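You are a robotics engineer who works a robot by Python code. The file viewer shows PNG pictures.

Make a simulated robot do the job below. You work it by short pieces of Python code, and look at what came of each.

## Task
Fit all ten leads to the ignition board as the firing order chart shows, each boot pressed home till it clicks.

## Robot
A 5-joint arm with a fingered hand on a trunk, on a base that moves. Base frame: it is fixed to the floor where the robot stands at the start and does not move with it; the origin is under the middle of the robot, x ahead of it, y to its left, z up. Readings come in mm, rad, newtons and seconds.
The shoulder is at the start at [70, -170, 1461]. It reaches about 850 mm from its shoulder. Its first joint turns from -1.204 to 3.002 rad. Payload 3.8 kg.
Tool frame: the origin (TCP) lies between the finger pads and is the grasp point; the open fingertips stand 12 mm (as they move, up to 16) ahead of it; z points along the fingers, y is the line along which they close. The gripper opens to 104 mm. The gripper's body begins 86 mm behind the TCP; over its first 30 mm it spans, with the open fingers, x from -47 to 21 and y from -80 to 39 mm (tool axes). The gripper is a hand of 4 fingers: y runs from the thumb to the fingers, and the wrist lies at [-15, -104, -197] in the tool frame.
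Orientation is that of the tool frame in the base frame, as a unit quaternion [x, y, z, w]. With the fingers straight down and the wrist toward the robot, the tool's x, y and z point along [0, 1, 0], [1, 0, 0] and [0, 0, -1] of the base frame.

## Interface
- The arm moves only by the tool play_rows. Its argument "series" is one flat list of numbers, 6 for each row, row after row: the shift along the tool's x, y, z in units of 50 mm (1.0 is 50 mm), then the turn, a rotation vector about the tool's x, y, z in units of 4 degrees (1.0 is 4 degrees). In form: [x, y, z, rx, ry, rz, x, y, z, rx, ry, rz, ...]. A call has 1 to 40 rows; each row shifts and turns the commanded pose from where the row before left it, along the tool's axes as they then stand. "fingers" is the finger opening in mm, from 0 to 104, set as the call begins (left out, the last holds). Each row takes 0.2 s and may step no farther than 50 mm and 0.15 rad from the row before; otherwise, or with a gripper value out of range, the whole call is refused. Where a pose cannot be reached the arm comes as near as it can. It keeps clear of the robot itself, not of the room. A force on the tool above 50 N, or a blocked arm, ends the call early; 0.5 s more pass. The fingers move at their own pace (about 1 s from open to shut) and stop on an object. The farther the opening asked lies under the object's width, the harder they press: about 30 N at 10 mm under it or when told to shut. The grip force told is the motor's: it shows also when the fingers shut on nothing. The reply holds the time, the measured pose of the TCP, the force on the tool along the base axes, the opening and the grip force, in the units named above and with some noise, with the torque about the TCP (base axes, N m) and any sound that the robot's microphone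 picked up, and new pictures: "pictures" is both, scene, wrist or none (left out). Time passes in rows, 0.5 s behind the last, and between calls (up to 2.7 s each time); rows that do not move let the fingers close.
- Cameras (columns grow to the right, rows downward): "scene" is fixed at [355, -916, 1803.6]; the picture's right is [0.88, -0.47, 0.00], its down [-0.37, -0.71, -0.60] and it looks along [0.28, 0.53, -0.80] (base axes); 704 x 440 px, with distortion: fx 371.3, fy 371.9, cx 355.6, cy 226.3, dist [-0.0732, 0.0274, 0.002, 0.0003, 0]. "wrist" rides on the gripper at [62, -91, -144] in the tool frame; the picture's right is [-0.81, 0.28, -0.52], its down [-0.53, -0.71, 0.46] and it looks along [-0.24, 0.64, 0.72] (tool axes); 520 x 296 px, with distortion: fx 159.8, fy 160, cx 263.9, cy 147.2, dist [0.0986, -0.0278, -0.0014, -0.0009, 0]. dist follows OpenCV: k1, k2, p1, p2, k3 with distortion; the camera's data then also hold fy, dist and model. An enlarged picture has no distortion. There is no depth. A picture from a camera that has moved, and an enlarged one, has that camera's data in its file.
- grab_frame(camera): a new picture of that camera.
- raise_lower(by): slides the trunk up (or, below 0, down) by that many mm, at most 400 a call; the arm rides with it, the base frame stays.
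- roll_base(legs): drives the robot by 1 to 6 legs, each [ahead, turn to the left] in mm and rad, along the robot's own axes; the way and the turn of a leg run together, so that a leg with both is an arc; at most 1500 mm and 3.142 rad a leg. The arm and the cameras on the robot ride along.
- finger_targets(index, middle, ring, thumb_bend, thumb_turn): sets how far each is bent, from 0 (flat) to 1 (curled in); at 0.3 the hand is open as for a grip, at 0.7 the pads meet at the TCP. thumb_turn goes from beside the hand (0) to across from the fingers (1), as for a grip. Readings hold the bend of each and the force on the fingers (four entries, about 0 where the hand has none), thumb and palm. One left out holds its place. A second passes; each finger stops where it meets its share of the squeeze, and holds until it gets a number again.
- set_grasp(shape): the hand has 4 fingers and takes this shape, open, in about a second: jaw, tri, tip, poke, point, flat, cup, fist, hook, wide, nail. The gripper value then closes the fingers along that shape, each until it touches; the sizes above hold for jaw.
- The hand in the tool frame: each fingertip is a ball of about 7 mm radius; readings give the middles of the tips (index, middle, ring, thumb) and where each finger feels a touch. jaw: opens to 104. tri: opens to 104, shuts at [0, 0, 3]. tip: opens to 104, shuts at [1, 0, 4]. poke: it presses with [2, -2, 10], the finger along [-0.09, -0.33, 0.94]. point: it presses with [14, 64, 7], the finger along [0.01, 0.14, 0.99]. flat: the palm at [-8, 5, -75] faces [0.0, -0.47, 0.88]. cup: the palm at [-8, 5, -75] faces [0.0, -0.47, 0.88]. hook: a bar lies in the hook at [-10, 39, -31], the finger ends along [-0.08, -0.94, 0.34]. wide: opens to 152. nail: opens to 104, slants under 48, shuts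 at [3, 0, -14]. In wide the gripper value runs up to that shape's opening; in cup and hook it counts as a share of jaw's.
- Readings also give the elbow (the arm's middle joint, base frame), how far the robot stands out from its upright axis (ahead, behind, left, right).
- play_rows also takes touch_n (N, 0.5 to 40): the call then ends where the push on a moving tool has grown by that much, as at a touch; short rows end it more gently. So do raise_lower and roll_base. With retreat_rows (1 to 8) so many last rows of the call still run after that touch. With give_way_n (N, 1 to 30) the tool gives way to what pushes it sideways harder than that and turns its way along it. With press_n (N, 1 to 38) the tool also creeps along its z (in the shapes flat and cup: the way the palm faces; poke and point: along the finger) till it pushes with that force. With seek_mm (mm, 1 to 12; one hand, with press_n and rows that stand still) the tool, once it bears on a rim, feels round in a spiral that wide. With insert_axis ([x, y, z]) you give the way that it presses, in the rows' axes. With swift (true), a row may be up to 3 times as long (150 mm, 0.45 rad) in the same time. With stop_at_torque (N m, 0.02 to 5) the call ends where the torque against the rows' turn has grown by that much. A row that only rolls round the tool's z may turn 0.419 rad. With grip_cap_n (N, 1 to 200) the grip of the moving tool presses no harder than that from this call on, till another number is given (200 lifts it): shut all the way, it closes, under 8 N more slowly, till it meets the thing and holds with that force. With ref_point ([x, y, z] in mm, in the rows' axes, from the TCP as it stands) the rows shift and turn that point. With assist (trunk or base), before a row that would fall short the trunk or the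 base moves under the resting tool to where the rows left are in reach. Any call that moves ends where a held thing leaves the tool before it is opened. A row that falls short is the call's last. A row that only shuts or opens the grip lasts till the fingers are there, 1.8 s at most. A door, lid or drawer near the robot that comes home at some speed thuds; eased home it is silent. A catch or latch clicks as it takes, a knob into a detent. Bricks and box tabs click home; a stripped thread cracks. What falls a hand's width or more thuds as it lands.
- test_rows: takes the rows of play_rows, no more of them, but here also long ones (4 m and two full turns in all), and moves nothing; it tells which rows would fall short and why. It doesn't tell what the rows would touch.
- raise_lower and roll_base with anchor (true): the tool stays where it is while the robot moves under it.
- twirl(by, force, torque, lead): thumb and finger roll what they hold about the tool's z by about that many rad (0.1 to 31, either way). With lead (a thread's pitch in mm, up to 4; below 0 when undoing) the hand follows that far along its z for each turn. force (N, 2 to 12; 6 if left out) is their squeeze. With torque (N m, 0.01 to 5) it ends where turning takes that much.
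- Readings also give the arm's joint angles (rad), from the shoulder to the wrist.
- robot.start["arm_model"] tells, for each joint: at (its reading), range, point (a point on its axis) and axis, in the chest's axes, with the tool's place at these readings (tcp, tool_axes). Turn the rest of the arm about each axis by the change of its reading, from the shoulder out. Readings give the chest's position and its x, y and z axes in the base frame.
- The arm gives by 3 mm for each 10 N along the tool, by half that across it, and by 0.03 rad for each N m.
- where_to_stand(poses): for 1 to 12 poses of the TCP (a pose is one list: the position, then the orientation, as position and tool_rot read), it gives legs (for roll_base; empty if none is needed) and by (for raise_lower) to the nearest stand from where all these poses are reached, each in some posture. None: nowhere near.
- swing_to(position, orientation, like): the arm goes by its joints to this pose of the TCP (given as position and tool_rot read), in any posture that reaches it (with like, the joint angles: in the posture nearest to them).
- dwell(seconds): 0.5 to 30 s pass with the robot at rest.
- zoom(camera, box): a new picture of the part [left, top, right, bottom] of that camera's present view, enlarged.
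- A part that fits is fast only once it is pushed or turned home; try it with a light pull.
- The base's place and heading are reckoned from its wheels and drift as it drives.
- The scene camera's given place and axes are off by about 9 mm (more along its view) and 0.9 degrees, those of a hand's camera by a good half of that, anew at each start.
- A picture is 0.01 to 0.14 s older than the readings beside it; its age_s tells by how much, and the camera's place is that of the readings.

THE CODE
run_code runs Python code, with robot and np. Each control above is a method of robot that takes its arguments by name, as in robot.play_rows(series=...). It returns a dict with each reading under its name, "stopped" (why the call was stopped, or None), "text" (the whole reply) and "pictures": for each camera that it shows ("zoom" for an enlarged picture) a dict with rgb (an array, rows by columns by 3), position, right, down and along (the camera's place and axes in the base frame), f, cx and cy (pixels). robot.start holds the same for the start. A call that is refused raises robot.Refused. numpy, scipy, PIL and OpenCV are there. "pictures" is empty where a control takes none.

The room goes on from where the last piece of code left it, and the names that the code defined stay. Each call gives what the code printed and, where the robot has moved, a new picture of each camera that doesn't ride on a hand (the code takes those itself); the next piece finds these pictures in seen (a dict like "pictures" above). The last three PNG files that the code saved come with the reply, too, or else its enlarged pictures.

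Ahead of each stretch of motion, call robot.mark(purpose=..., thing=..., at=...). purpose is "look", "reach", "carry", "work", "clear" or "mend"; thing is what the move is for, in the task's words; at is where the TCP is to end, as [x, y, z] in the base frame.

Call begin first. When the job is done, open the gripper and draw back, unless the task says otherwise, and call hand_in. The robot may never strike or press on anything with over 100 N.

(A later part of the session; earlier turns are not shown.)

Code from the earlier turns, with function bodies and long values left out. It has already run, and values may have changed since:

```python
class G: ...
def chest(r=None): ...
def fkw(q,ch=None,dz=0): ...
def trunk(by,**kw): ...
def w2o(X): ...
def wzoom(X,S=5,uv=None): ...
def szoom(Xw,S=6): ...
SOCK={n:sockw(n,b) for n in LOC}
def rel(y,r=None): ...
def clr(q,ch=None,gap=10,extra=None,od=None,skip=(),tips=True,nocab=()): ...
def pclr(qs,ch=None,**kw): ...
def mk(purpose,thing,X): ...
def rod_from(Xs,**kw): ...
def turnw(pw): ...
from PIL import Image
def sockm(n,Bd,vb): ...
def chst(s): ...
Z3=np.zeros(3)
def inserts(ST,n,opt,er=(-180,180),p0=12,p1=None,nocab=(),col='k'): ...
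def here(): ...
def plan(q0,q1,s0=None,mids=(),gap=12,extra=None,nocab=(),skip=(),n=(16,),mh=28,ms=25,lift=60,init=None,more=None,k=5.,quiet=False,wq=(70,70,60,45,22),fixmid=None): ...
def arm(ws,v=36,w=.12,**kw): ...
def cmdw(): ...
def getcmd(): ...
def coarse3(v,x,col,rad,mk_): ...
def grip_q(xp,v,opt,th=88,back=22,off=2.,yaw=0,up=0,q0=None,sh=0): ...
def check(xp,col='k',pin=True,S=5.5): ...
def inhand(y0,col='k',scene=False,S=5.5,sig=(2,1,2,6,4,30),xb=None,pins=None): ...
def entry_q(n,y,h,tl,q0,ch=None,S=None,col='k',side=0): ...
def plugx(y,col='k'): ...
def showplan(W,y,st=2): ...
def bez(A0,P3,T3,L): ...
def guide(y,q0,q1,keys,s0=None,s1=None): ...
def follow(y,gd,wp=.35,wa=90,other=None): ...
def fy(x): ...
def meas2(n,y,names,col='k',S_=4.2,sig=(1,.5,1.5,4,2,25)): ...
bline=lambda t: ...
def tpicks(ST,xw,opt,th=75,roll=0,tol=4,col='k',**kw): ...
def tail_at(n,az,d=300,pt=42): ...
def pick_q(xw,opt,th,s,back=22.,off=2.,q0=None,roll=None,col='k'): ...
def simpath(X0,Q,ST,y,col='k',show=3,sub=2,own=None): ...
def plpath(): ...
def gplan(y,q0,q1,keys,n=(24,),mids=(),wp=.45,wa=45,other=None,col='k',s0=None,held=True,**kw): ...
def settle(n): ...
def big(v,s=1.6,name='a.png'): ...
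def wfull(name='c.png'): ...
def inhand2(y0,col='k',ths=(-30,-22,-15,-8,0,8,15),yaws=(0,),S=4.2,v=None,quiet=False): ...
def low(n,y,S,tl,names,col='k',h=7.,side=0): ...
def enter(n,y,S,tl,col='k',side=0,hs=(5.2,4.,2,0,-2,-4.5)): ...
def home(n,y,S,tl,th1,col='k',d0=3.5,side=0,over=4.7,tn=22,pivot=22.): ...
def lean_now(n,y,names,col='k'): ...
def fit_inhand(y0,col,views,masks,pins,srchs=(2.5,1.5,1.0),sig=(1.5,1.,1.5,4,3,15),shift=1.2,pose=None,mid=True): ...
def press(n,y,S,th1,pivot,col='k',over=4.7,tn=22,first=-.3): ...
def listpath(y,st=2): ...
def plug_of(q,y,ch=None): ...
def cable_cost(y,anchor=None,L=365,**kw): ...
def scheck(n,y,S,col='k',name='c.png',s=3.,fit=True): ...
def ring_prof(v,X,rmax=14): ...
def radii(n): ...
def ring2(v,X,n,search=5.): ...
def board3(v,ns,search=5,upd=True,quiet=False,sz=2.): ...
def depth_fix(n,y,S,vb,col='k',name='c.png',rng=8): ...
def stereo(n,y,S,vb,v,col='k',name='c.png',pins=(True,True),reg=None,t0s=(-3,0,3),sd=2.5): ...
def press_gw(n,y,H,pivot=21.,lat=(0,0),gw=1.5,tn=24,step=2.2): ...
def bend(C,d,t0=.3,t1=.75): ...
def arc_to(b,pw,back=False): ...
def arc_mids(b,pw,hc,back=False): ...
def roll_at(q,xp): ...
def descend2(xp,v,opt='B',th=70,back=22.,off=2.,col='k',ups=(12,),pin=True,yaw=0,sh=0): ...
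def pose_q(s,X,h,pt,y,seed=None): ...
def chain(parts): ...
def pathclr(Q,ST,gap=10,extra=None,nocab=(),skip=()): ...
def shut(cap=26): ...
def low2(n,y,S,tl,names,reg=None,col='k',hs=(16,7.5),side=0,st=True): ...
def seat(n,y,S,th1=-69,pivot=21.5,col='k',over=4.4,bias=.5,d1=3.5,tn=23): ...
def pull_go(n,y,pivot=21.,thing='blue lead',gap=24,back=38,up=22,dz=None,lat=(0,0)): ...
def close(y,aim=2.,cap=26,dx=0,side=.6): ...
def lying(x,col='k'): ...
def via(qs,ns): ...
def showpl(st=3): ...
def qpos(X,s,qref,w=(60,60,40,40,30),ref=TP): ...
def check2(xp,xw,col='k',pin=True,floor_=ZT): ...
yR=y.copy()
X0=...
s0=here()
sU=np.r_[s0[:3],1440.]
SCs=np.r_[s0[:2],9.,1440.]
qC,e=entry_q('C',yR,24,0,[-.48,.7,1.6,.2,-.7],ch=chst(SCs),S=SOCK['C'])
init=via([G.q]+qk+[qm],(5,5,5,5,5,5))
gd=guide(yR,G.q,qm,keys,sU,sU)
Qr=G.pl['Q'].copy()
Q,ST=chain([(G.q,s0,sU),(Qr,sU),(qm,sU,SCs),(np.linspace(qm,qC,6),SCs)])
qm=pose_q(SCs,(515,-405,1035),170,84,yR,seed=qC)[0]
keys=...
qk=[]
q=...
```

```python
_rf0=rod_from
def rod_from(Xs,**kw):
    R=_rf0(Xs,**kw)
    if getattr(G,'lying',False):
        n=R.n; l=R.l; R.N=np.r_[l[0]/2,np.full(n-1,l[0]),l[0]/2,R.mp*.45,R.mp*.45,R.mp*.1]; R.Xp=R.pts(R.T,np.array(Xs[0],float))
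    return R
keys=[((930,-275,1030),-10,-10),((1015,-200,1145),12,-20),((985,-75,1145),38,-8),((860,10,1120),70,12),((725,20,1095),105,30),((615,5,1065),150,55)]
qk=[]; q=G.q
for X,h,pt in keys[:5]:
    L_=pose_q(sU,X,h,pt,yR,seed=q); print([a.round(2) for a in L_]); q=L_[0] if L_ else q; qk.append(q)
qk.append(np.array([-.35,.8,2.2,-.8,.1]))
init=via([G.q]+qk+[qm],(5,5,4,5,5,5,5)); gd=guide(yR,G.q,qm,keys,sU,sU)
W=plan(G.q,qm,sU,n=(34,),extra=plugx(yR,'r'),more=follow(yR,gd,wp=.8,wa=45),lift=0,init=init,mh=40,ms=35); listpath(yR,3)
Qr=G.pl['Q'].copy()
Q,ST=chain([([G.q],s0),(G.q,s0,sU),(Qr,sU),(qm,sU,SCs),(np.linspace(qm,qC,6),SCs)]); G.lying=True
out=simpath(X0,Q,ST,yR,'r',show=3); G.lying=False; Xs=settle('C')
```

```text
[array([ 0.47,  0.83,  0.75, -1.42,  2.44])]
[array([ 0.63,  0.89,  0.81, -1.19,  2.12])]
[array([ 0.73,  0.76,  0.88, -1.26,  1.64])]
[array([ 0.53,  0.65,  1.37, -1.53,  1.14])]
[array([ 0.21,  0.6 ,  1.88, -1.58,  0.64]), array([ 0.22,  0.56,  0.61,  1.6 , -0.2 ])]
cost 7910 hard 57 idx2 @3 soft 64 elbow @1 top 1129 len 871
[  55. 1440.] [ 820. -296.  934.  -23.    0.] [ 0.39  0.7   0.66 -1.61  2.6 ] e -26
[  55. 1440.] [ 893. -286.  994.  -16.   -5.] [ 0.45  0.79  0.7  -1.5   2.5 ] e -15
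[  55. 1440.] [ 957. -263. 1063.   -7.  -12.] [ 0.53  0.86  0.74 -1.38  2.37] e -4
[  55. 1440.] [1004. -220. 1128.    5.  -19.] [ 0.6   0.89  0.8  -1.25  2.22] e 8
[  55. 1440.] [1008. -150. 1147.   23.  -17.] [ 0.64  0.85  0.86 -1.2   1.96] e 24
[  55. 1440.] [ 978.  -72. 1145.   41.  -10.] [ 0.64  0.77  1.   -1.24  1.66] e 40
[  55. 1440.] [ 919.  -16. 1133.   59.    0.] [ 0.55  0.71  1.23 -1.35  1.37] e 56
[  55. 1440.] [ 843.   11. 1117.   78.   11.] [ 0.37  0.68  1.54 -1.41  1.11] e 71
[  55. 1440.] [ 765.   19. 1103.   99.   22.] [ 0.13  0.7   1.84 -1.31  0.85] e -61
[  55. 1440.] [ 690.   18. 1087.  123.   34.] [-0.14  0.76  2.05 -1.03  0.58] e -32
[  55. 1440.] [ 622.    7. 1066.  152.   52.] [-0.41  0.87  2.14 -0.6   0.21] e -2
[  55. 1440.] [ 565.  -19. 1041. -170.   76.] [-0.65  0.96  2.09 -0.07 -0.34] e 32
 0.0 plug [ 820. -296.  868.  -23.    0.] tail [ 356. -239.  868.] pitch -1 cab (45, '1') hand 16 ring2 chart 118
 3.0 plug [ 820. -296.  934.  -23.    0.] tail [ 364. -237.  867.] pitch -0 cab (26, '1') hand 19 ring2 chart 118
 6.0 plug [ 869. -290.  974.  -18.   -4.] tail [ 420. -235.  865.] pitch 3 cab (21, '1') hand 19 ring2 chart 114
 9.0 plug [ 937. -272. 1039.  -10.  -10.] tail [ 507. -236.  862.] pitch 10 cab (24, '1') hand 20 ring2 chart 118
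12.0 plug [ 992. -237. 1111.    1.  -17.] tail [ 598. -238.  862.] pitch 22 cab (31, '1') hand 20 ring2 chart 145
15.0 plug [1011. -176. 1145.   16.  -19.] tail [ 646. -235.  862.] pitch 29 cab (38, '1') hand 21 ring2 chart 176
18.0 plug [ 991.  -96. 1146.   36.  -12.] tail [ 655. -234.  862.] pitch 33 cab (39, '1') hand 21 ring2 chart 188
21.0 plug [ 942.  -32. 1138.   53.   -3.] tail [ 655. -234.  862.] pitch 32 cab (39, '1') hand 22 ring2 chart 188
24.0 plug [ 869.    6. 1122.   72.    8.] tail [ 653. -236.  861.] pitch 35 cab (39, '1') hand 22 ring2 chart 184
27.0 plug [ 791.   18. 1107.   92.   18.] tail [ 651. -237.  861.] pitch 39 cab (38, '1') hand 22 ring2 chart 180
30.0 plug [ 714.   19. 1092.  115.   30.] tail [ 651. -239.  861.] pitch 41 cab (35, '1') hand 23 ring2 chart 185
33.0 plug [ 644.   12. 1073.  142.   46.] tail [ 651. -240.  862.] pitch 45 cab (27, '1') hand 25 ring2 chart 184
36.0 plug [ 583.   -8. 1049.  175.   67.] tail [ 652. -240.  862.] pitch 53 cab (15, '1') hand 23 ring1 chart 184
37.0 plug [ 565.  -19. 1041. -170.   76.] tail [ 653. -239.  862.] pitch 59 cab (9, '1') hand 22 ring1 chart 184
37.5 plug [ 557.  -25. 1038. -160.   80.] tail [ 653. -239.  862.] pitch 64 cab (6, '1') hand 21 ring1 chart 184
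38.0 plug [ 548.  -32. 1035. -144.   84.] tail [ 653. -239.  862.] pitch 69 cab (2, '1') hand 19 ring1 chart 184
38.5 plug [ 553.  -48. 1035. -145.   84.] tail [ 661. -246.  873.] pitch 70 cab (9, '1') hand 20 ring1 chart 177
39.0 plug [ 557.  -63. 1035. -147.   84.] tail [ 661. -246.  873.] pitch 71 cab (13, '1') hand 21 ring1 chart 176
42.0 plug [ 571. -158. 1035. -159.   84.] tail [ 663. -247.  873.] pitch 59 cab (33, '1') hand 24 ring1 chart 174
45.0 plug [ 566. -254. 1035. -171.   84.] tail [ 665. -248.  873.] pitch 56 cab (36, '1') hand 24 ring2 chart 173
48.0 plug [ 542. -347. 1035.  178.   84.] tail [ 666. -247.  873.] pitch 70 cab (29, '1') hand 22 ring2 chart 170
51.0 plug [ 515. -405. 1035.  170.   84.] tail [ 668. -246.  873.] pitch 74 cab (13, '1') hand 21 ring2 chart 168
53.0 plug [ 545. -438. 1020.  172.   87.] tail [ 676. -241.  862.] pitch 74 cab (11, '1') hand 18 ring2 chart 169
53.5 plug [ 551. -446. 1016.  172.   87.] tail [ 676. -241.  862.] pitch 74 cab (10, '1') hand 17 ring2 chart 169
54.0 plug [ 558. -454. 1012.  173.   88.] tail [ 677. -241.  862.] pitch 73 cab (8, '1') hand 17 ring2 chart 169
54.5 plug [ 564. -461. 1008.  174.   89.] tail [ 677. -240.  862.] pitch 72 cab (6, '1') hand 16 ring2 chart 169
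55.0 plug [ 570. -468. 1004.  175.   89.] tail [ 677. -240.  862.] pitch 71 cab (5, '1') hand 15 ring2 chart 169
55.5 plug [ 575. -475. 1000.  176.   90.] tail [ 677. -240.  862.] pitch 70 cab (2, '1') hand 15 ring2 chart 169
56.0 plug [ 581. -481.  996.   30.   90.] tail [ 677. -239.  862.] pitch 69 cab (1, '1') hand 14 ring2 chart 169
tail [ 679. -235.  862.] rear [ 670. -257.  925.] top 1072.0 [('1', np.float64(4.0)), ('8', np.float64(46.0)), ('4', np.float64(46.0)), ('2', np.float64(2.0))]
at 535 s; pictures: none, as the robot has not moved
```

```python
qm=pose_q(SCs,(520,-390,1035),170,84,yR,seed=qC)[0]; print(qm,plug_of(qm,yR,chst(sU)).round())
keys=[((935,-275,1070),-10,-12),((1005,-205,1235),10,-27),((985,-100,1200),34,-15),((870,-10,1135),66,8),((735,0,1090),102,30),((620,-10,1062),150,55)]
qk=[]; q=G.q
for X,h,pt in keys[:5]:
    L_=pose_q(sU,X,h,pt,yR,seed=q); print([a.round(2) for a in L_]); q=L_[0] if L_ else q; qk.append(q)
qk.append(np.array([-.35,.8,2.2,-.8,.1]))
init=via([G.q]+qk+[qm],(5,6,4,5,5,5,5)); gd=guide(yR,G.q,qm,keys,sU,sU)
W=plan(G.q,qm,sU,n=(35,),extra=plugx(yR,'r'),more=follow(yR,gd,wp=.9,wa=45),lift=0,init=init,mh=40,ms=35); listpath(yR,3)
Qr=G.pl['Q'].copy()
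Q,ST=chain([([G.q],s0),(G.q,s0,sU),(Qr,sU),(qm,sU,SCs),(np.linspace(qm,qC,6),SCs)]); G.lying=True
out=simpath(X0,Q,ST,yR,'r',show=3); G.lying=False; Xs=settle('C')
```

```text
[-0.66  0.75  2.17 -0.19 -0.68] [ 541.  -18. 1035. -144.   84.    4.]
[array([ 0.45,  0.87,  0.87, -1.53,  2.44])]
[array([ 0.54,  0.99,  1.11, -1.4 ,  2.23]), array([-0.88,  1.82,  0.86,  0.45, -2.  ])]
[array([ 0.62,  0.85,  1.12, -1.36,  1.79])]
[array([ 0.46,  0.71,  1.45, -1.51,  1.25])]
[array([ 0.14,  0.66,  1.89, -1.53,  0.72]), array([ 0.27,  0.57,  0.46,  1.7 , -0.22])]
cost 8437 hard 56 idx2 @3 soft 64 elbow @1 top 1209 len 937
[  55. 1440.] [ 820. -296.  934.  -23.    0.] [ 0.39  0.7   0.66 -1.61  2.6 ] e -26
[  55. 1440.] [ 888. -288. 1005.  -16.   -6.] [ 0.42  0.8   0.77 -1.57  2.51] e -17
[  55. 1440.] [ 942. -272. 1086.   -9.  -13.] [ 0.46  0.88  0.89 -1.54  2.42] e -8
[  55. 1440.] [ 986. -244. 1181.   -2.  -22.] [ 0.52  0.96  1.02 -1.49  2.34] e 0
[  55. 1440.] [1004. -194. 1229.   10.  -26.] [ 0.57  0.96  1.1  -1.41  2.2 ] e 12
[  55. 1440.] [ 989. -118. 1209.   31.  -18.] [ 0.58  0.88  1.15 -1.35  1.88] e 30
[  55. 1440.] [ 945.  -52. 1173.   50.   -8.] [ 0.53  0.8   1.27 -1.36  1.58] e 46
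[  55. 1440.] [ 877.  -14. 1138.   68.    5.] [ 0.4   0.74  1.48 -1.42  1.3 ] e 61
[  55. 1440.] [ 802.   -2. 1110.   87.   17.] [ 0.2   0.73  1.74 -1.41  1.03] e 77
[  55. 1440.] [ 725.   -1. 1088.  109.   30.] [-0.03  0.75  1.98 -1.26  0.74] e -51
[  55. 1440.] [ 652.   -5. 1070.  138.   46.] [-0.28  0.8   2.15 -0.98  0.36] e -22
[  55. 1440.] [ 583.  -11. 1048.  175.   67.] [-0.52  0.81  2.21 -0.56 -0.2 ] e 11
 0.0 plug [ 820. -296.  868.  -23.    0.] tail [ 356. -239.  868.] pitch -1 cab (45, '1') hand 16 ring2 chart 118
 3.0 plug [ 820. -296.  934.  -23.    0.] tail [ 364. -237.  867.] pitch -0 cab (26, '1') hand 19 ring2 chart 118
 6.0 plug [ 866. -292.  981.  -19.   -4.] tail [ 419. -235.  864.] pitch 5 cab (18, '1') hand 20 ring2 chart 114
 9.0 plug [ 925. -278. 1057.  -11.  -10.] tail [ 505. -236.  862.] pitch 13 cab (18, '1') hand 20 ring2 chart 114
12.0 plug [ 973. -255. 1151.   -4.  -18.] tail [ 608. -238.  862.] pitch 31 cab (26, '1') hand 20 ring2 chart 135
15.0 plug [1001. -214. 1223.    5.  -26.] tail [ 709. -236.  862.] pitch 50 cab (73, '1') hand 21 ring2 chart 161
18.0 plug [ 997. -144. 1219.   24.  -21.] tail [ 723. -235.  861.] pitch 50 cab (83, '1') hand 21 ring2 chart 170
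21.0 plug [ 963.  -71. 1185.   44.  -12.] tail [ 719. -236.  861.] pitch 43 cab (81, '1') hand 20 ring2 chart 159
24.0 plug [ 901.  -23. 1149.   62.    1.] tail [ 717. -237.  861.] pitch 47 cab (80, '1') hand 20 ring2 chart 150
27.0 plug [ 828.   -5. 1119.   80.   13.] tail [ 716. -238.  861.] pitch 50 cab (79, '1') hand 20 ring2 chart 144
30.0 plug [ 750.   -1. 1094.  102.   26.] tail [ 714. -239.  861.] pitch 50 cab (78, '1') hand 21 ring2 chart 154
33.0 plug [ 676.   -3. 1076.  128.   40.] tail [ 714. -241.  861.] pitch 51 cab (78, '1') hand 23 ring2 chart 166
36.0 plug [ 606.   -9. 1056.  162.   60.] tail [ 715. -242.  862.] pitch 54 cab (72, '1') hand 25 ring2 chart 165
39.0 plug [ 541.  -18. 1035. -144.   84.] tail [ 713. -223.  862.] pitch 60 cab (48, '1') hand 23 ring1 chart 184
42.0 plug [ 564. -111. 1035. -155.   84.] tail [ 717. -224.  862.] pitch 75 cab (67, '1') hand 25 ring2 chart 182
45.0 plug [ 569. -206. 1035. -167.   84.] tail [ 719. -224.  862.] pitch 73 cab (74, '1') hand 24 ring2 chart 182
48.0 plug [ 554. -301. 1035. -178.   84.] tail [ 721. -224.  862.] pitch 81 cab (71, '1') hand 22 ring2 chart 176
51.0 plug [ 520. -390. 1035.  170.   84.] tail [ 722. -223.  862.] pitch 65 cab (30, '1') hand 20 ring2 chart 164
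54.0 plug [ 547. -424. 1015.  170.   86.] tail [ 723. -223.  862.] pitch 64 cab (32, '1') hand 18 ring2 chart 159
56.5 plug [ 576. -471.  998.  170.   89.] tail [ 724. -223.  862.] pitch 57 cab (3, '2') hand 16 ring2 chart 152
57.0 plug [ 581. -481.  996.   30.   90.] tail [ 724. -223.  862.] pitch 55 cab (7, '2') hand 15 ring2 chart 149
tail [ 726. -219.  862.] rear [ 707. -253.  918.] top 1062.0 [('1', np.float64(3.0)), ('8', np.float64(46.0)), ('4', np.float64(46.0)), ('2', np.float64(4.0))]
at 535 s; pictures: none, as the robot has not moved
```

```python
mk('carry','red lead to the centre tower',fkw(qC,chst(SCs))[0])
trunk(1440-chest()[0][2]); r=arm(list(Qr[1:14]),v=26); print(r['finger forces'],r['finger_gap'])
sv=szoom(np.array([800,-220,980.]),2.6); big(sv,1.8,'a.png')
```

```text
t 536.2 stop None pos [ 789.7 -291.1  921. ] F [0.6, -0.6, 0.1] M [-0.03, -0.03, 0.0] gap 8.4 grip 25.7 hc 1438.6 psi 55.7 {'touch': [[2.3, 6.4, -14.1], None, None, [2.0, -9.0, -15.0]]}
t 540.6 stop None pos [ 979.6 -174.9 1204.8] F [0.6, -1.1, -0.5] M [0.03, -0.02, -0.03] gap 8.4 grip 25.9 hc 1438.6 psi 55.7 {'touch': [[2.0, 7.4, -14.6], None, None, [1.4, -9.3, -15.0]]}
[24.3, 0.0, 0.0, 0.0, 24.3, 0.0] 8.4
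at 541 s; pictures: scene, a.png
```

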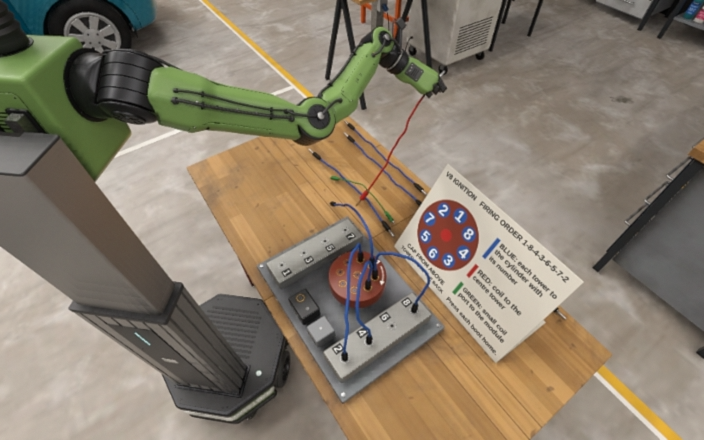

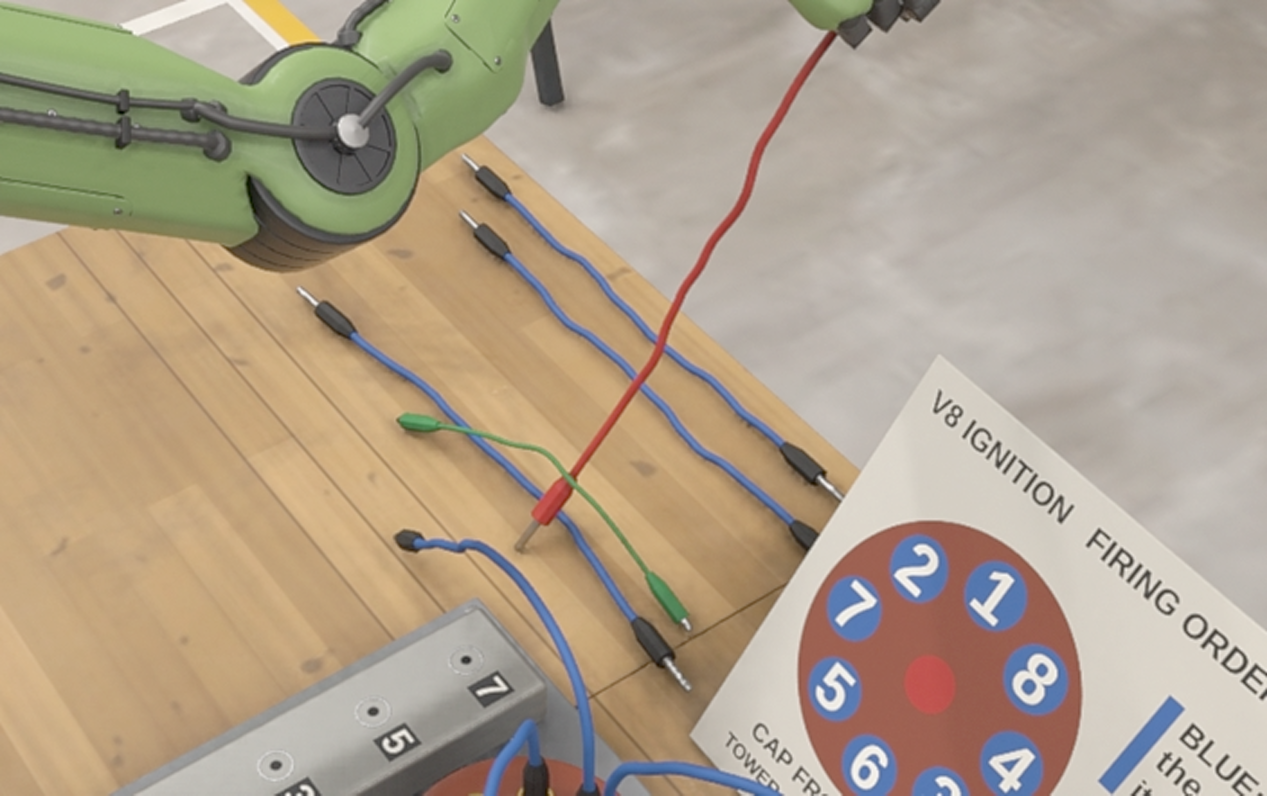

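```python
sv=szoom(np.array([750,-215,885.]),6); big(sv,1.8,'a.png')
y1=inhand2(yR,'r',ths=(-15,-8,0,8,15)); rel(y1); Image.fromarray(np.array(Image.open('a.png'))).save('b.png'); big(sv,1.8,'c.png'); print(plug_of(G.q,y1,chst(here())).round())
```

```text
in hand [ 23.5  -2.2  -8.8 -73.6  -1.5   2.4] ([85], 0.04)
   index back 21.8 boot outward by -1.3 side 11.7
   middle back 45.6 boot outward by 38.3 side -1.4
   thumb back 21.8 boot outward by 1.4 side -12.4
[1001. -170. 1229.   17.  -27.    6.]
at 541 s; pictures: a.png, b.png, c.png
```

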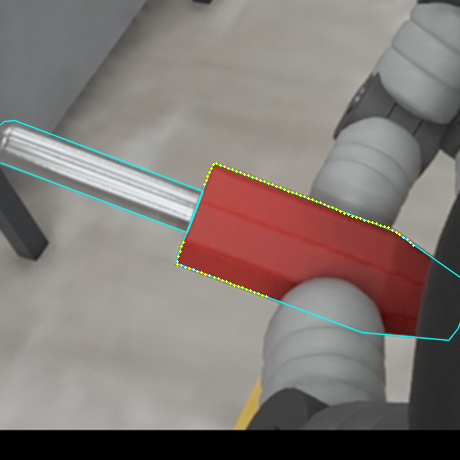

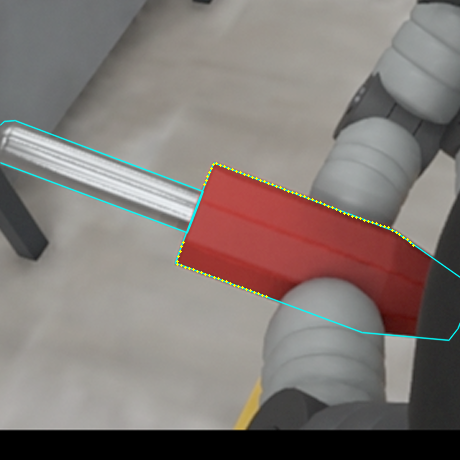

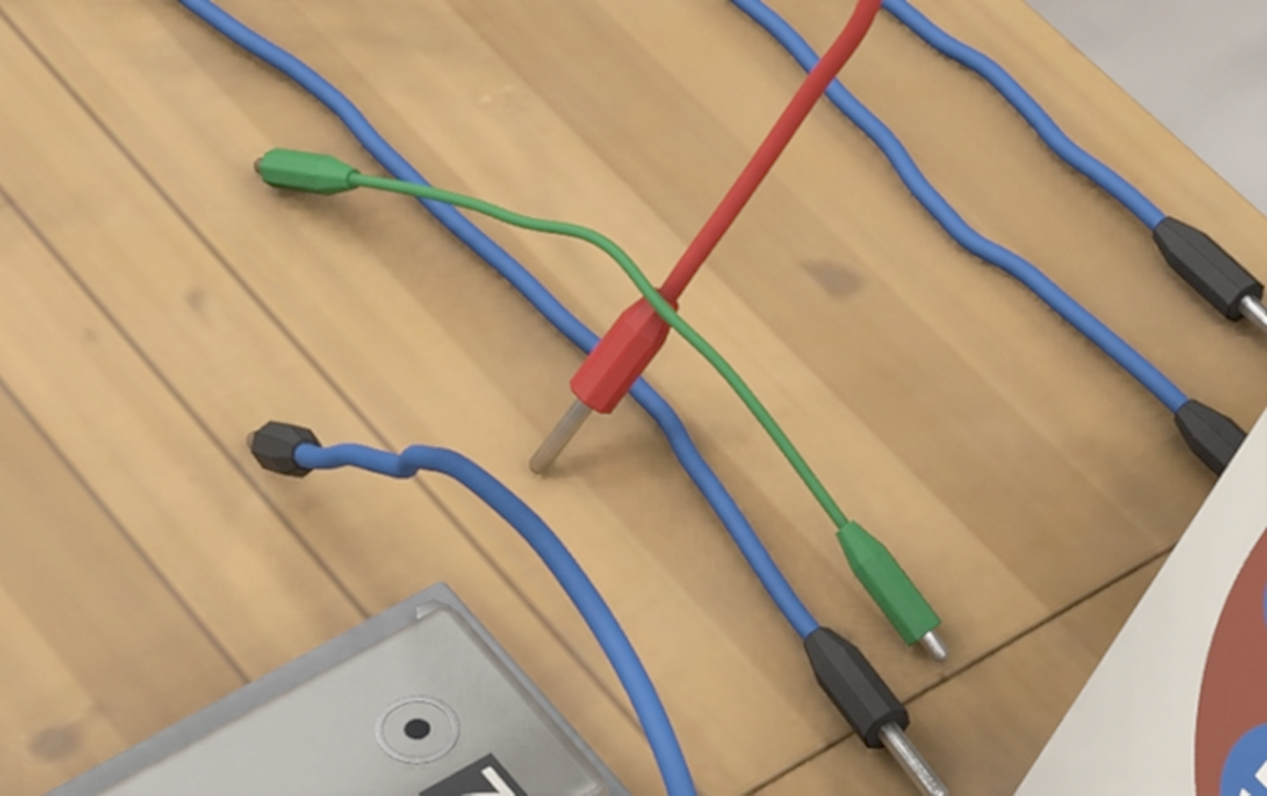

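```python
r=arm(list(Qr[14:]),v=28); print(r['finger forces'],r['finger_gap'])
sv=szoom(np.array([680,-180,950.]),3.2); big(sv,1.8,'a.png')
```

```text
t 547.6 stop None pos [ 541.7  -13.1 1050.9] F [-0.2, -0.5, -0.6] M [0.05, 0.01, -0.02] gap 8.1 grip 26.1 hc 1438.6 psi 55.7 {'touch': [[3.7, 7.3, -14.3], None, None, [2.5, -9.0, -14.6]]}
[23.6, 0.1, 0.0, 0.0, 23.6, 0.0] 8.1
at 548 s; pictures: scene, a.png
```

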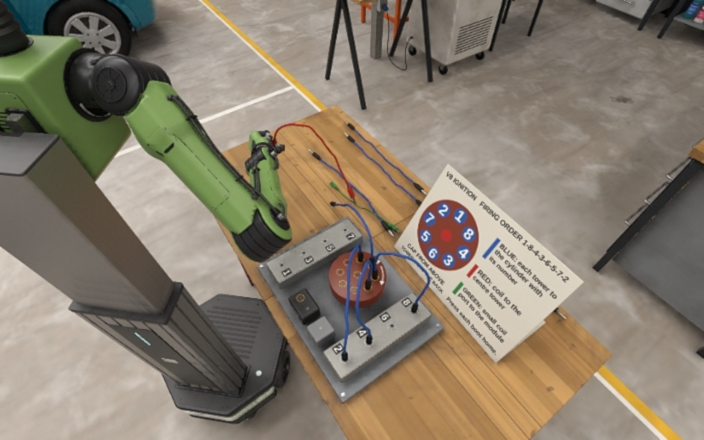

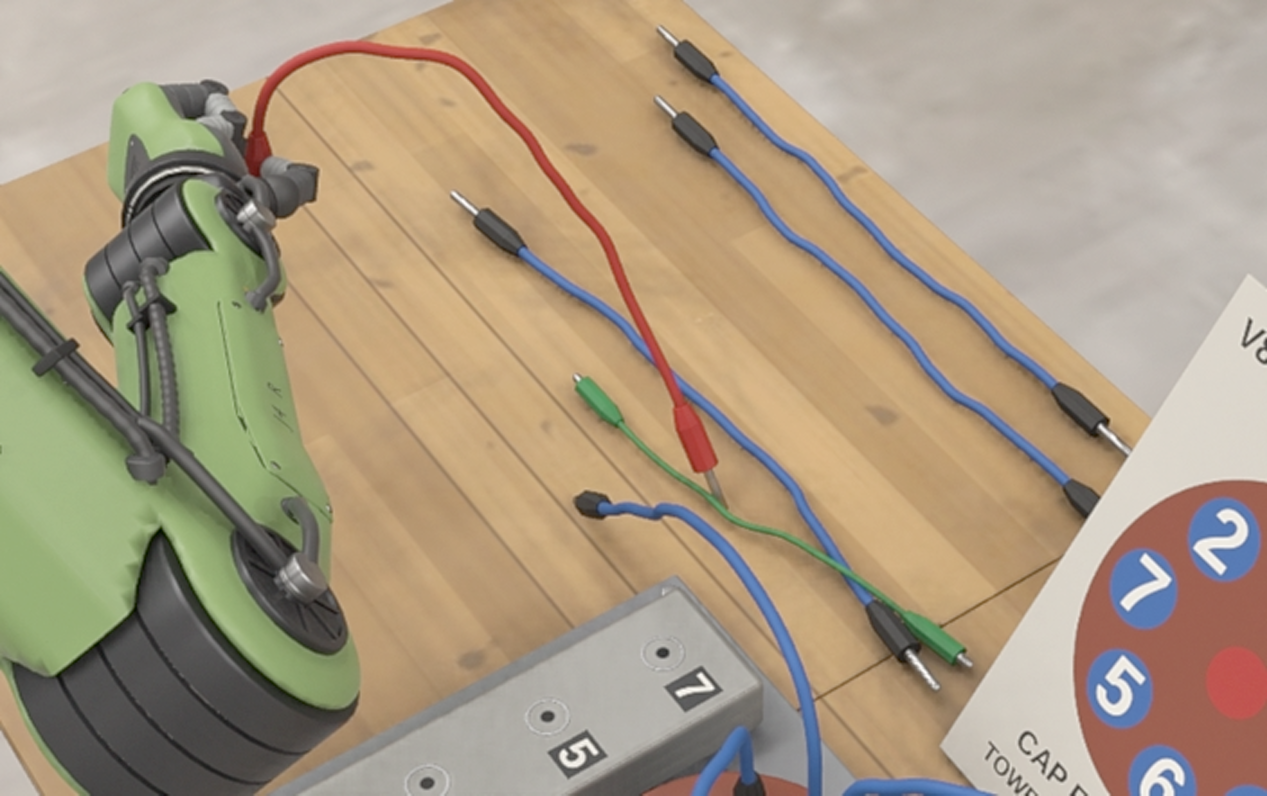

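```python
y1=inhand2(yR,'r',ths=(-15,-8,0,8,15)); rel(y1)
for ps in (9,11,13):
    s1=np.r_[here()[:2],ps,here()[3]]; Q,ST=chain([(G.q,here(),s1)]); print(ps,pathclr(Q,ST,extra=plugx(y1,'r')),plug_of(G.q,y1,chst(s1)).round())
    for tl in (0,-4):
        q,e=entry_q('C',y1,24,tl,qC,ch=chst(s1),S=SOCK['C']); q2,e2=entry_q('C',y1,0,tl,q,ch=chst(s1),S=SOCK['C']); print('  ',q.round(2),round(e),round(e2),clr(q2,chst(s1),od=Z3))
    print('  ',[(a['e'],a['hard'],a['soft']) for a in inserts(s1[None],'C','B',(-70,30),p0=20,p1=21)[0]])
```

```text
in hand [ 24.6  -1.8  -9.7 -77.3  -0.    1. ] ([86], 0.44)
   index back 21.0 boot outward by -0.4 side 11.9
   middle back 44.0 boot outward by 40.1 side -0.6
   thumb back 22.0 boot outward by 0.5 side -12.6
9 hard 68 plug @11 soft 64 elbow @0 [ 517. -390. 1034.  163.   77.   -2.]
   [-0.5   0.78  1.67  0.33 -0.76] -11 -16 ((8.5, 'th1', 'boot T4'), (8.5, 'idx1', '2'))
   [-0.5   0.8   1.72  0.22 -0.69] -14 -18 ((4.0, 'idx1', 'boot T2'), (3.7, 'ring3', '2'))
   [(-23, (0.9, 'idx1', 'boot T2'), (7.6, 'ring2', '2'))]
11 hard 73 plug @11 soft 64 elbow @0 [ 524. -376. 1034.  165.   77.   -2.]
   [-0.54  0.85  1.61  0.46 -0.72] -5 -10 ((6.4, 'th1', 'boot T4'), (7.3, 'th1', '4'))
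   [-0.54  0.88  1.66  0.36 -0.65] -7 -13 ((4.7, 'th1', 'boot T4'), (5.5, 'th1', '4'))
   [(-19, (3.6, 'idx1', 'boot T2'), (8.6, 'ring2', '2'))]
13 hard 80 plug @10 soft 64 elbow @0 [ 530. -361. 1034.  167.   77.   -2.]
   [-0.57  0.91  1.55  0.58 -0.69] 0 -5 ((4.6, 'th1', 'boot T4'), (5.5, 'th1', '4'))
   [-0.58  0.94  1.59  0.49 -0.62] -1 -7 ((3.2, 'th1', 'boot T4'), (4.1, 'th1', '4'))
   [(-14, (4.6, 'th1', 'boot T4'), (7.0, 'th1', '4'))]
at 548 s; pictures: a.png
```

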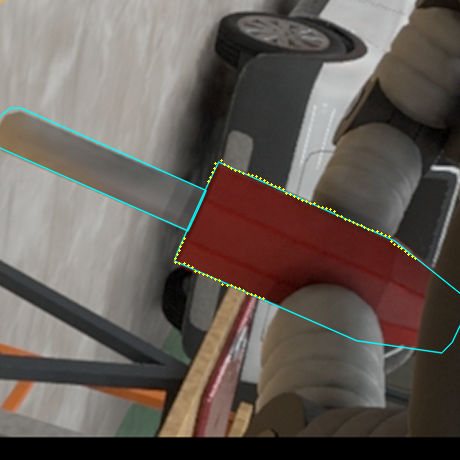

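```python
turnw(10.5); print(here()); y1=inhand2(y1,'r',ths=(-15,-8,0,8)); rel(y1)
vb=wzoom(w2o(SOCK['C']),2.6); big(vb,1.8,'b.png')
sv=szoom(np.array([620,-350,980.]),3.2); big(sv,1.8,'c.png')
```

```text
t 550.2 stop None pos [ 528.6 -388.6 1052. ] F [-0.2, 0.7, 0.7] M [-0.04, 0.03, 0.01] gap 8.1 grip 25.5 hc 1438.6 psi 10.3 {'touch': [[3.4, 6.8, -14.6], None, None, [3.5, -9.1, -14.7]]}
[  98.68 -179.82   10.69 1438.6 ]
in hand [ 24.1  -2.5 -10.5 -80.5  -1.9 -19.5] ([81], 0.28)
   index back 20.8 boot outward by 0.1 side 11.9
   middle back 41.1 boot outward by 41.7 side -1.3
   thumb back 21.0 boot outward by 1.0 side -12.6
at 550 s; pictures: scene, a.png, b.png, c.png
```

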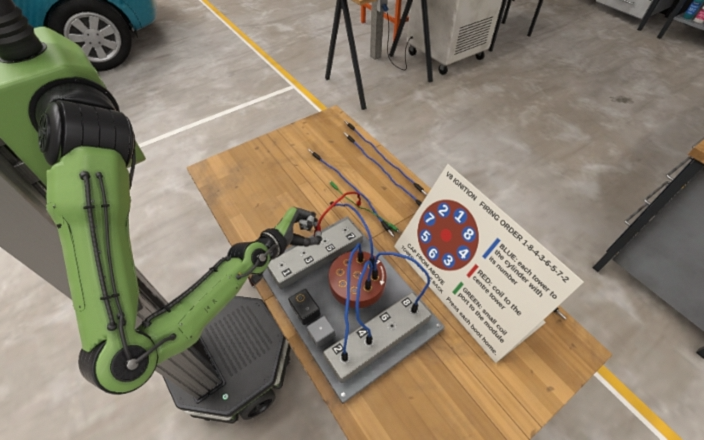

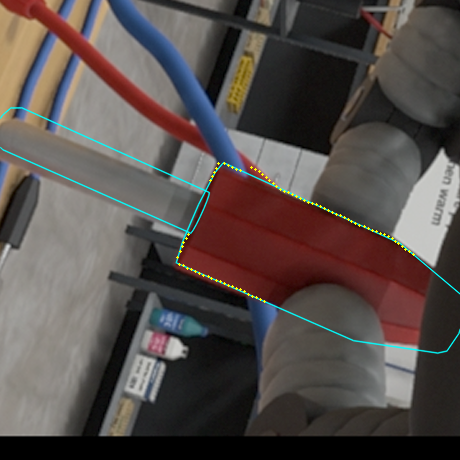

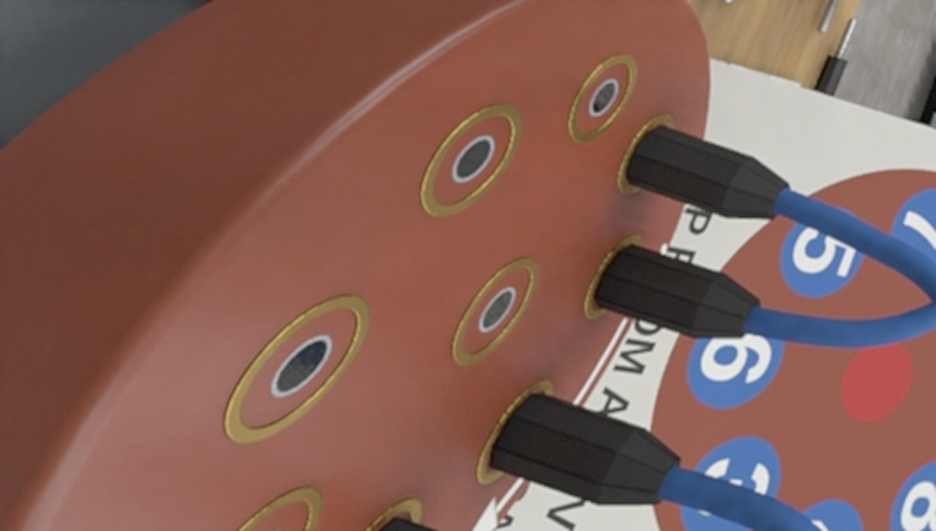

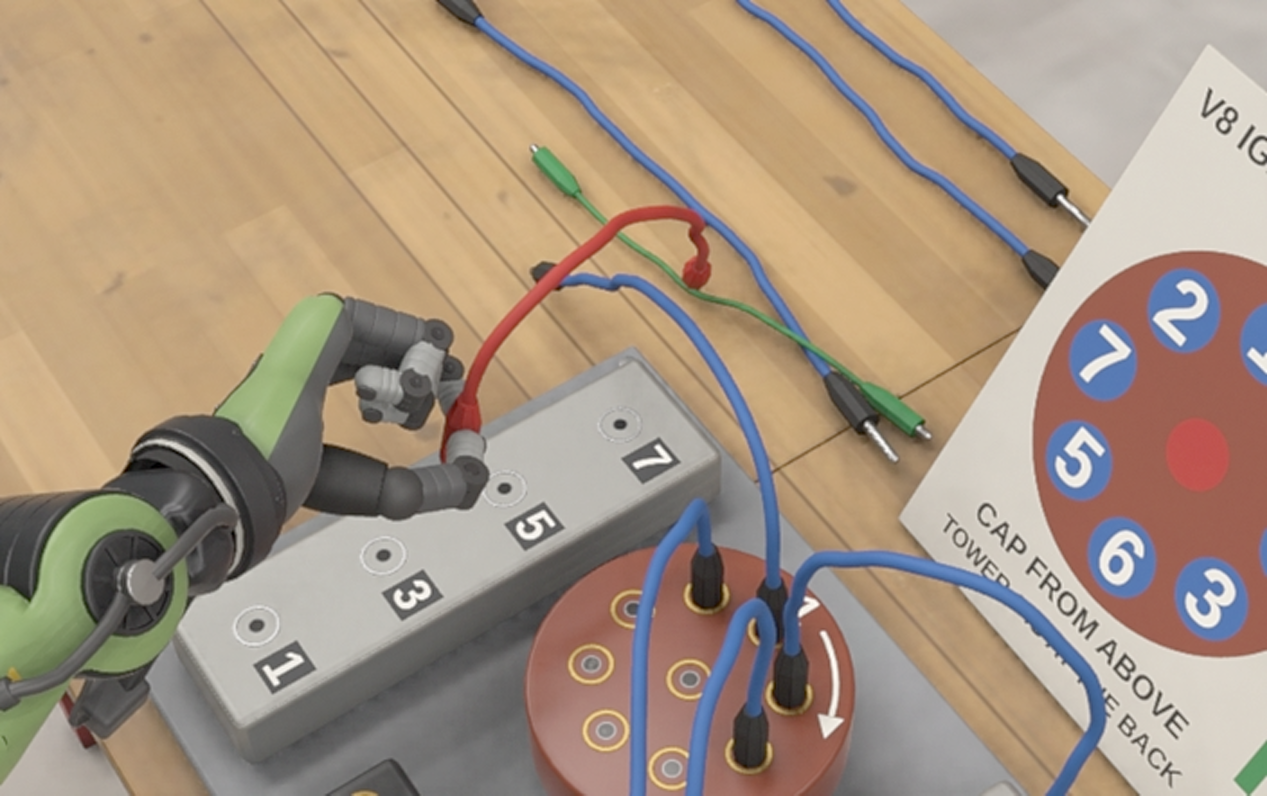

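```python
NM=['C','T5','T6','T7']; vb=wzoom(np.mean([w2o(SOCK[m]) for m in NM],0),3.); od0=G.od.copy()
Bd,xb=board3(vb,NM,upd=True); S=sockm('C',Bd,vb); print(od0,G.od,S)
```

```text
board [ 0.8  1.1  4.9 -0.3  6.8 -7.1] [('C', np.float64(0.36), np.float64(-2.6), 4.3), ('T5', np.float64(0.37), np.float64(-4.2), 1.0), ('T6', np.float64(0.28), np.float64(-6.5), 0.1), ('T7', np.float64(0.39), np.float64(-4.5), 0.3)]
[10.17  3.96  7.08] [10.18  3.83  5.36] [ 566.85 -487.9   948.95]
at 550 s; pictures: 1271_zoom.png
```

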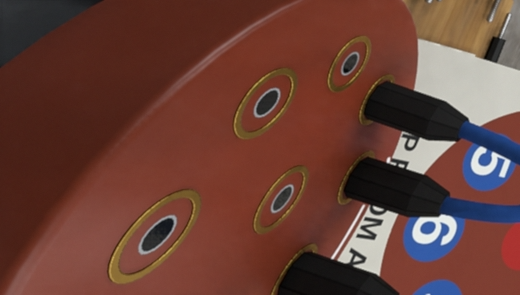

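```python
yR=y1.copy(); yR[:3]+=[-.6,1.2,1.6]; yR[5]=0; yR[4]=-1; TL=-9
qC,e=entry_q('C',yR,22,TL,qC); print(qC.round(2),e,clr(qC))
W=gplan(yR,G.q,qC,[((540,-455,1010),165,82)],n=(10,),col='r',mh=20,ms=12); listpath(yR,2)
print(pclr(list(W[0]),extra=plugx(yR,'r')))
```

```text
[-0.53  0.85  1.68  0.29 -0.62] -11.32481770951405 ((16.7, 'th1', 'boot T4'), (-1.6, 'ring2', '2'))
cost 913 hard 19 plug @9 soft 9 ring1 @9 top 1052 len 129
[  11. 1439.] [ 523. -379. 1034.  170.   74.] [-0.66  0.75  2.17 -0.19 -0.68] e -13
[  11. 1439.] [ 530. -403. 1022. -179.   76.] [-0.68  0.85  2.05  0.   -0.67] e -7
[  11. 1439.] [ 538. -426. 1013. -174.   78.] [-0.68  0.91  1.93  0.17 -0.65] e -3
[  11. 1439.] [ 548. -448. 1006. -175.   79.] [-0.65  0.93  1.83  0.27 -0.63] e -3
[  11. 1439.] [ 564. -466. 1000.  179.   80.] [-0.6   0.9   1.75  0.31 -0.62] e -6
[  11. 1439.] [ 585. -482.  994.  169.   81.] [-0.53  0.85  1.68  0.29 -0.62] e -11
((15.9, 'plug', 'cap', 9), (-1.6, 'ring2', '2', 9))
at 550 s; pictures: none, as the robot has not moved
```

```python
r=arm(list(W[0]),v=18,still=1); print(r['finger forces'])
y1=inhand2(yR,'r',ths=(-15,-8,0,8)); rel(y1); y,S=meas2('C',y1,['C','T5','T6','T7','T3'],'r'); big(G.vb,1.8,'b.png')
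sv=szoom(SOCK['C']+[0,0,70],5); big(sv,1.8,'c.png')
```

```text
t 552.6 stop None pos [ 586.1 -490.9 1011.1] F [-0.6, -0.1, -0.7] M [-0.02, 0.02, 0.06] gap 8.1 grip 26.4 hc 1438.6 psi 10.3 {'touch': [[3.9, 6.6, -14.3], None, None, [2.7, -8.5, -15.2]]}
[24.0, 0.1, 0.0, 0.0, 24.2, 0.1]
in hand [ 23.6  -2.5  -7.9 -74.9  -2.9  -6.3] ([86], 0.25)
   index back 21.2 boot outward by 0.8 side 11.6
   middle back 45.1 boot outward by 40.2 side -2.2
   thumb back 21.4 boot outward by 0.9 side -12.3
board [ 6.  -0.3  2.2 -2.   7.3  0.5] [('C', np.float64(0.37), np.float64(-0.4), 0.2), ('T6', np.float64(0.4), np.float64(-2.3), 0.1), ('T7', np.float64(0.37), np.float64(0.3), 0.1), ('T3', np.float64(0.34), np.float64(-2.9), 0.1)]
y [ 23.7  -2.7  -8.  -75.1  -3.3  -7.7] [87] 0.26 ball-S [-3.7 -2.8 18.7] dir [-0.07 -0.03 -1.  ]
at 553 s; pictures: scene, a.png, b.png, c.png
```

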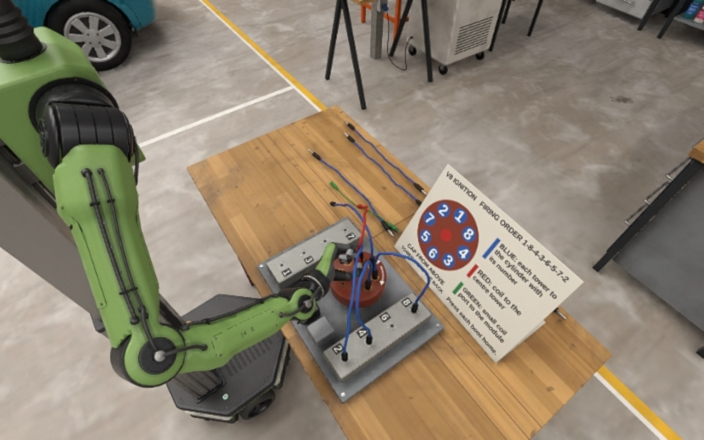

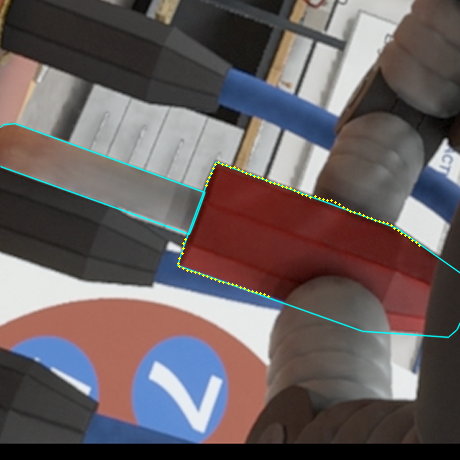

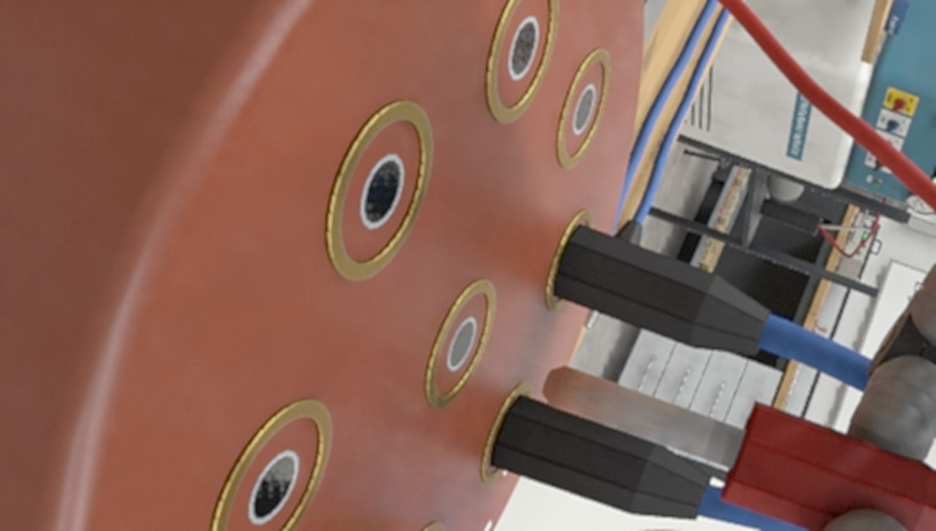

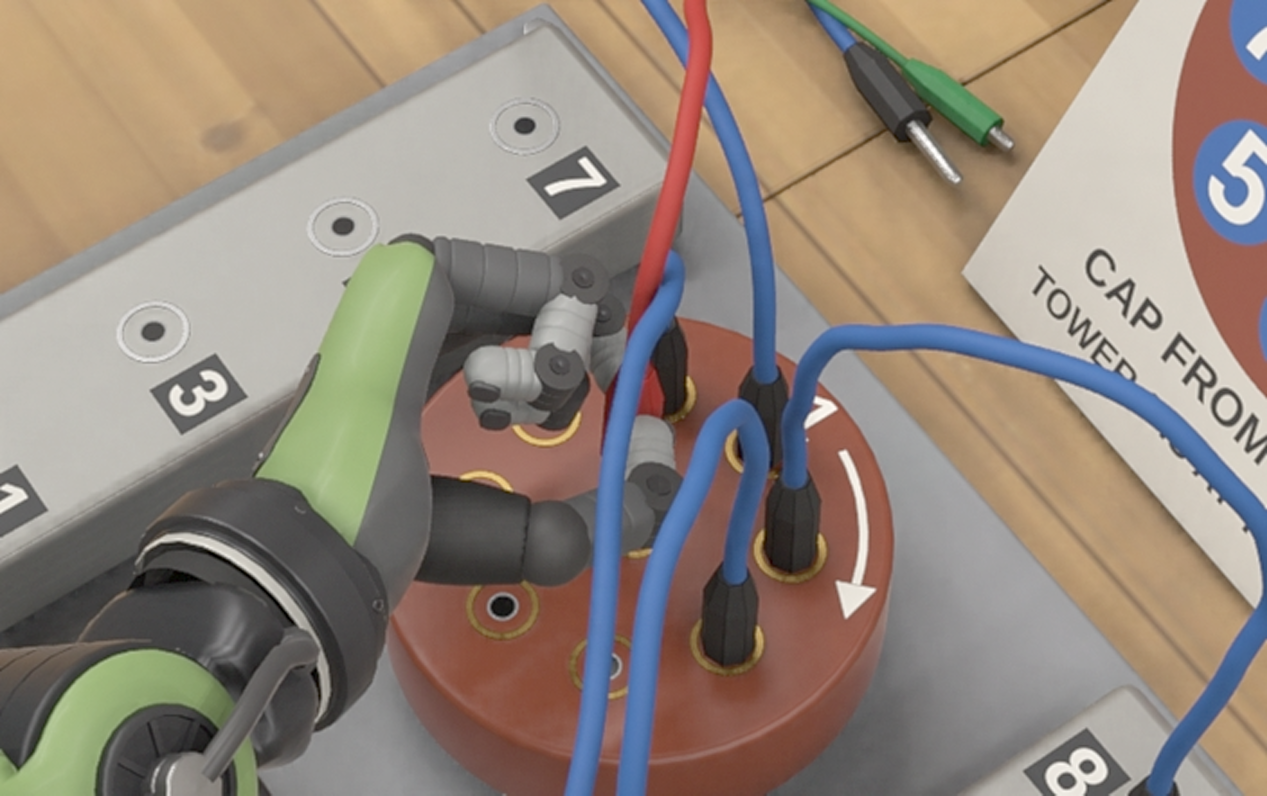

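```python
y[:3]+=[-.5,1.,1.3]; TL=-5
y,S=low2('C',y,S,TL,['C','T5','T6','T7','T3'],reg=['T6','T3'],col='r',hs=(14,7.5))
```

```text
e -16 ((8.3, 'th1', 'boot T4'), (2.3, 'ring2', '2'))
t 554.6 stop None pos [ 589.5 -492.7 1000.1] F [-0.1, -0.4, 0.4] M [-0.05, 0.03, -0.01] gap 8.1 grip 25.8 hc 1438.6 psi 10.3 {'touch': [[4.1, 6.0, -13.8], None, None, [1.9, -9.1, -15.1]]}
board [ 1.4  0.3  1.2 -3.6 -0.  -7.7] [('C', np.float64(0.39), np.float64(-1.5), 0.4), ('T6', np.float64(0.42), np.float64(-1.0), 0.1), ('T7', np.float64(0.38), np.float64(-1.5), 0.3), ('T3', np.float64(0.36), np.float64(-2.0), 0.1)]
y [ 23.4  -2.7  -7.  -72.1  -3.4  -5.1] [86] 0.29 ball-S [ 0.6 -2.6  8.6] dir [-0.03  0.01 -1.  ]
stereo y [ 23.5  -3.6  -8.  -75.1  -5.9  -7.1] t -0.8 [-0.  0. -0.] [120, 93] 134 ball-S [-1.6 -3.7  8.6] dir [-0.1  -0.02 -1.  ]
at 556 s; pictures: scene, a.png, b.png, c.png
```

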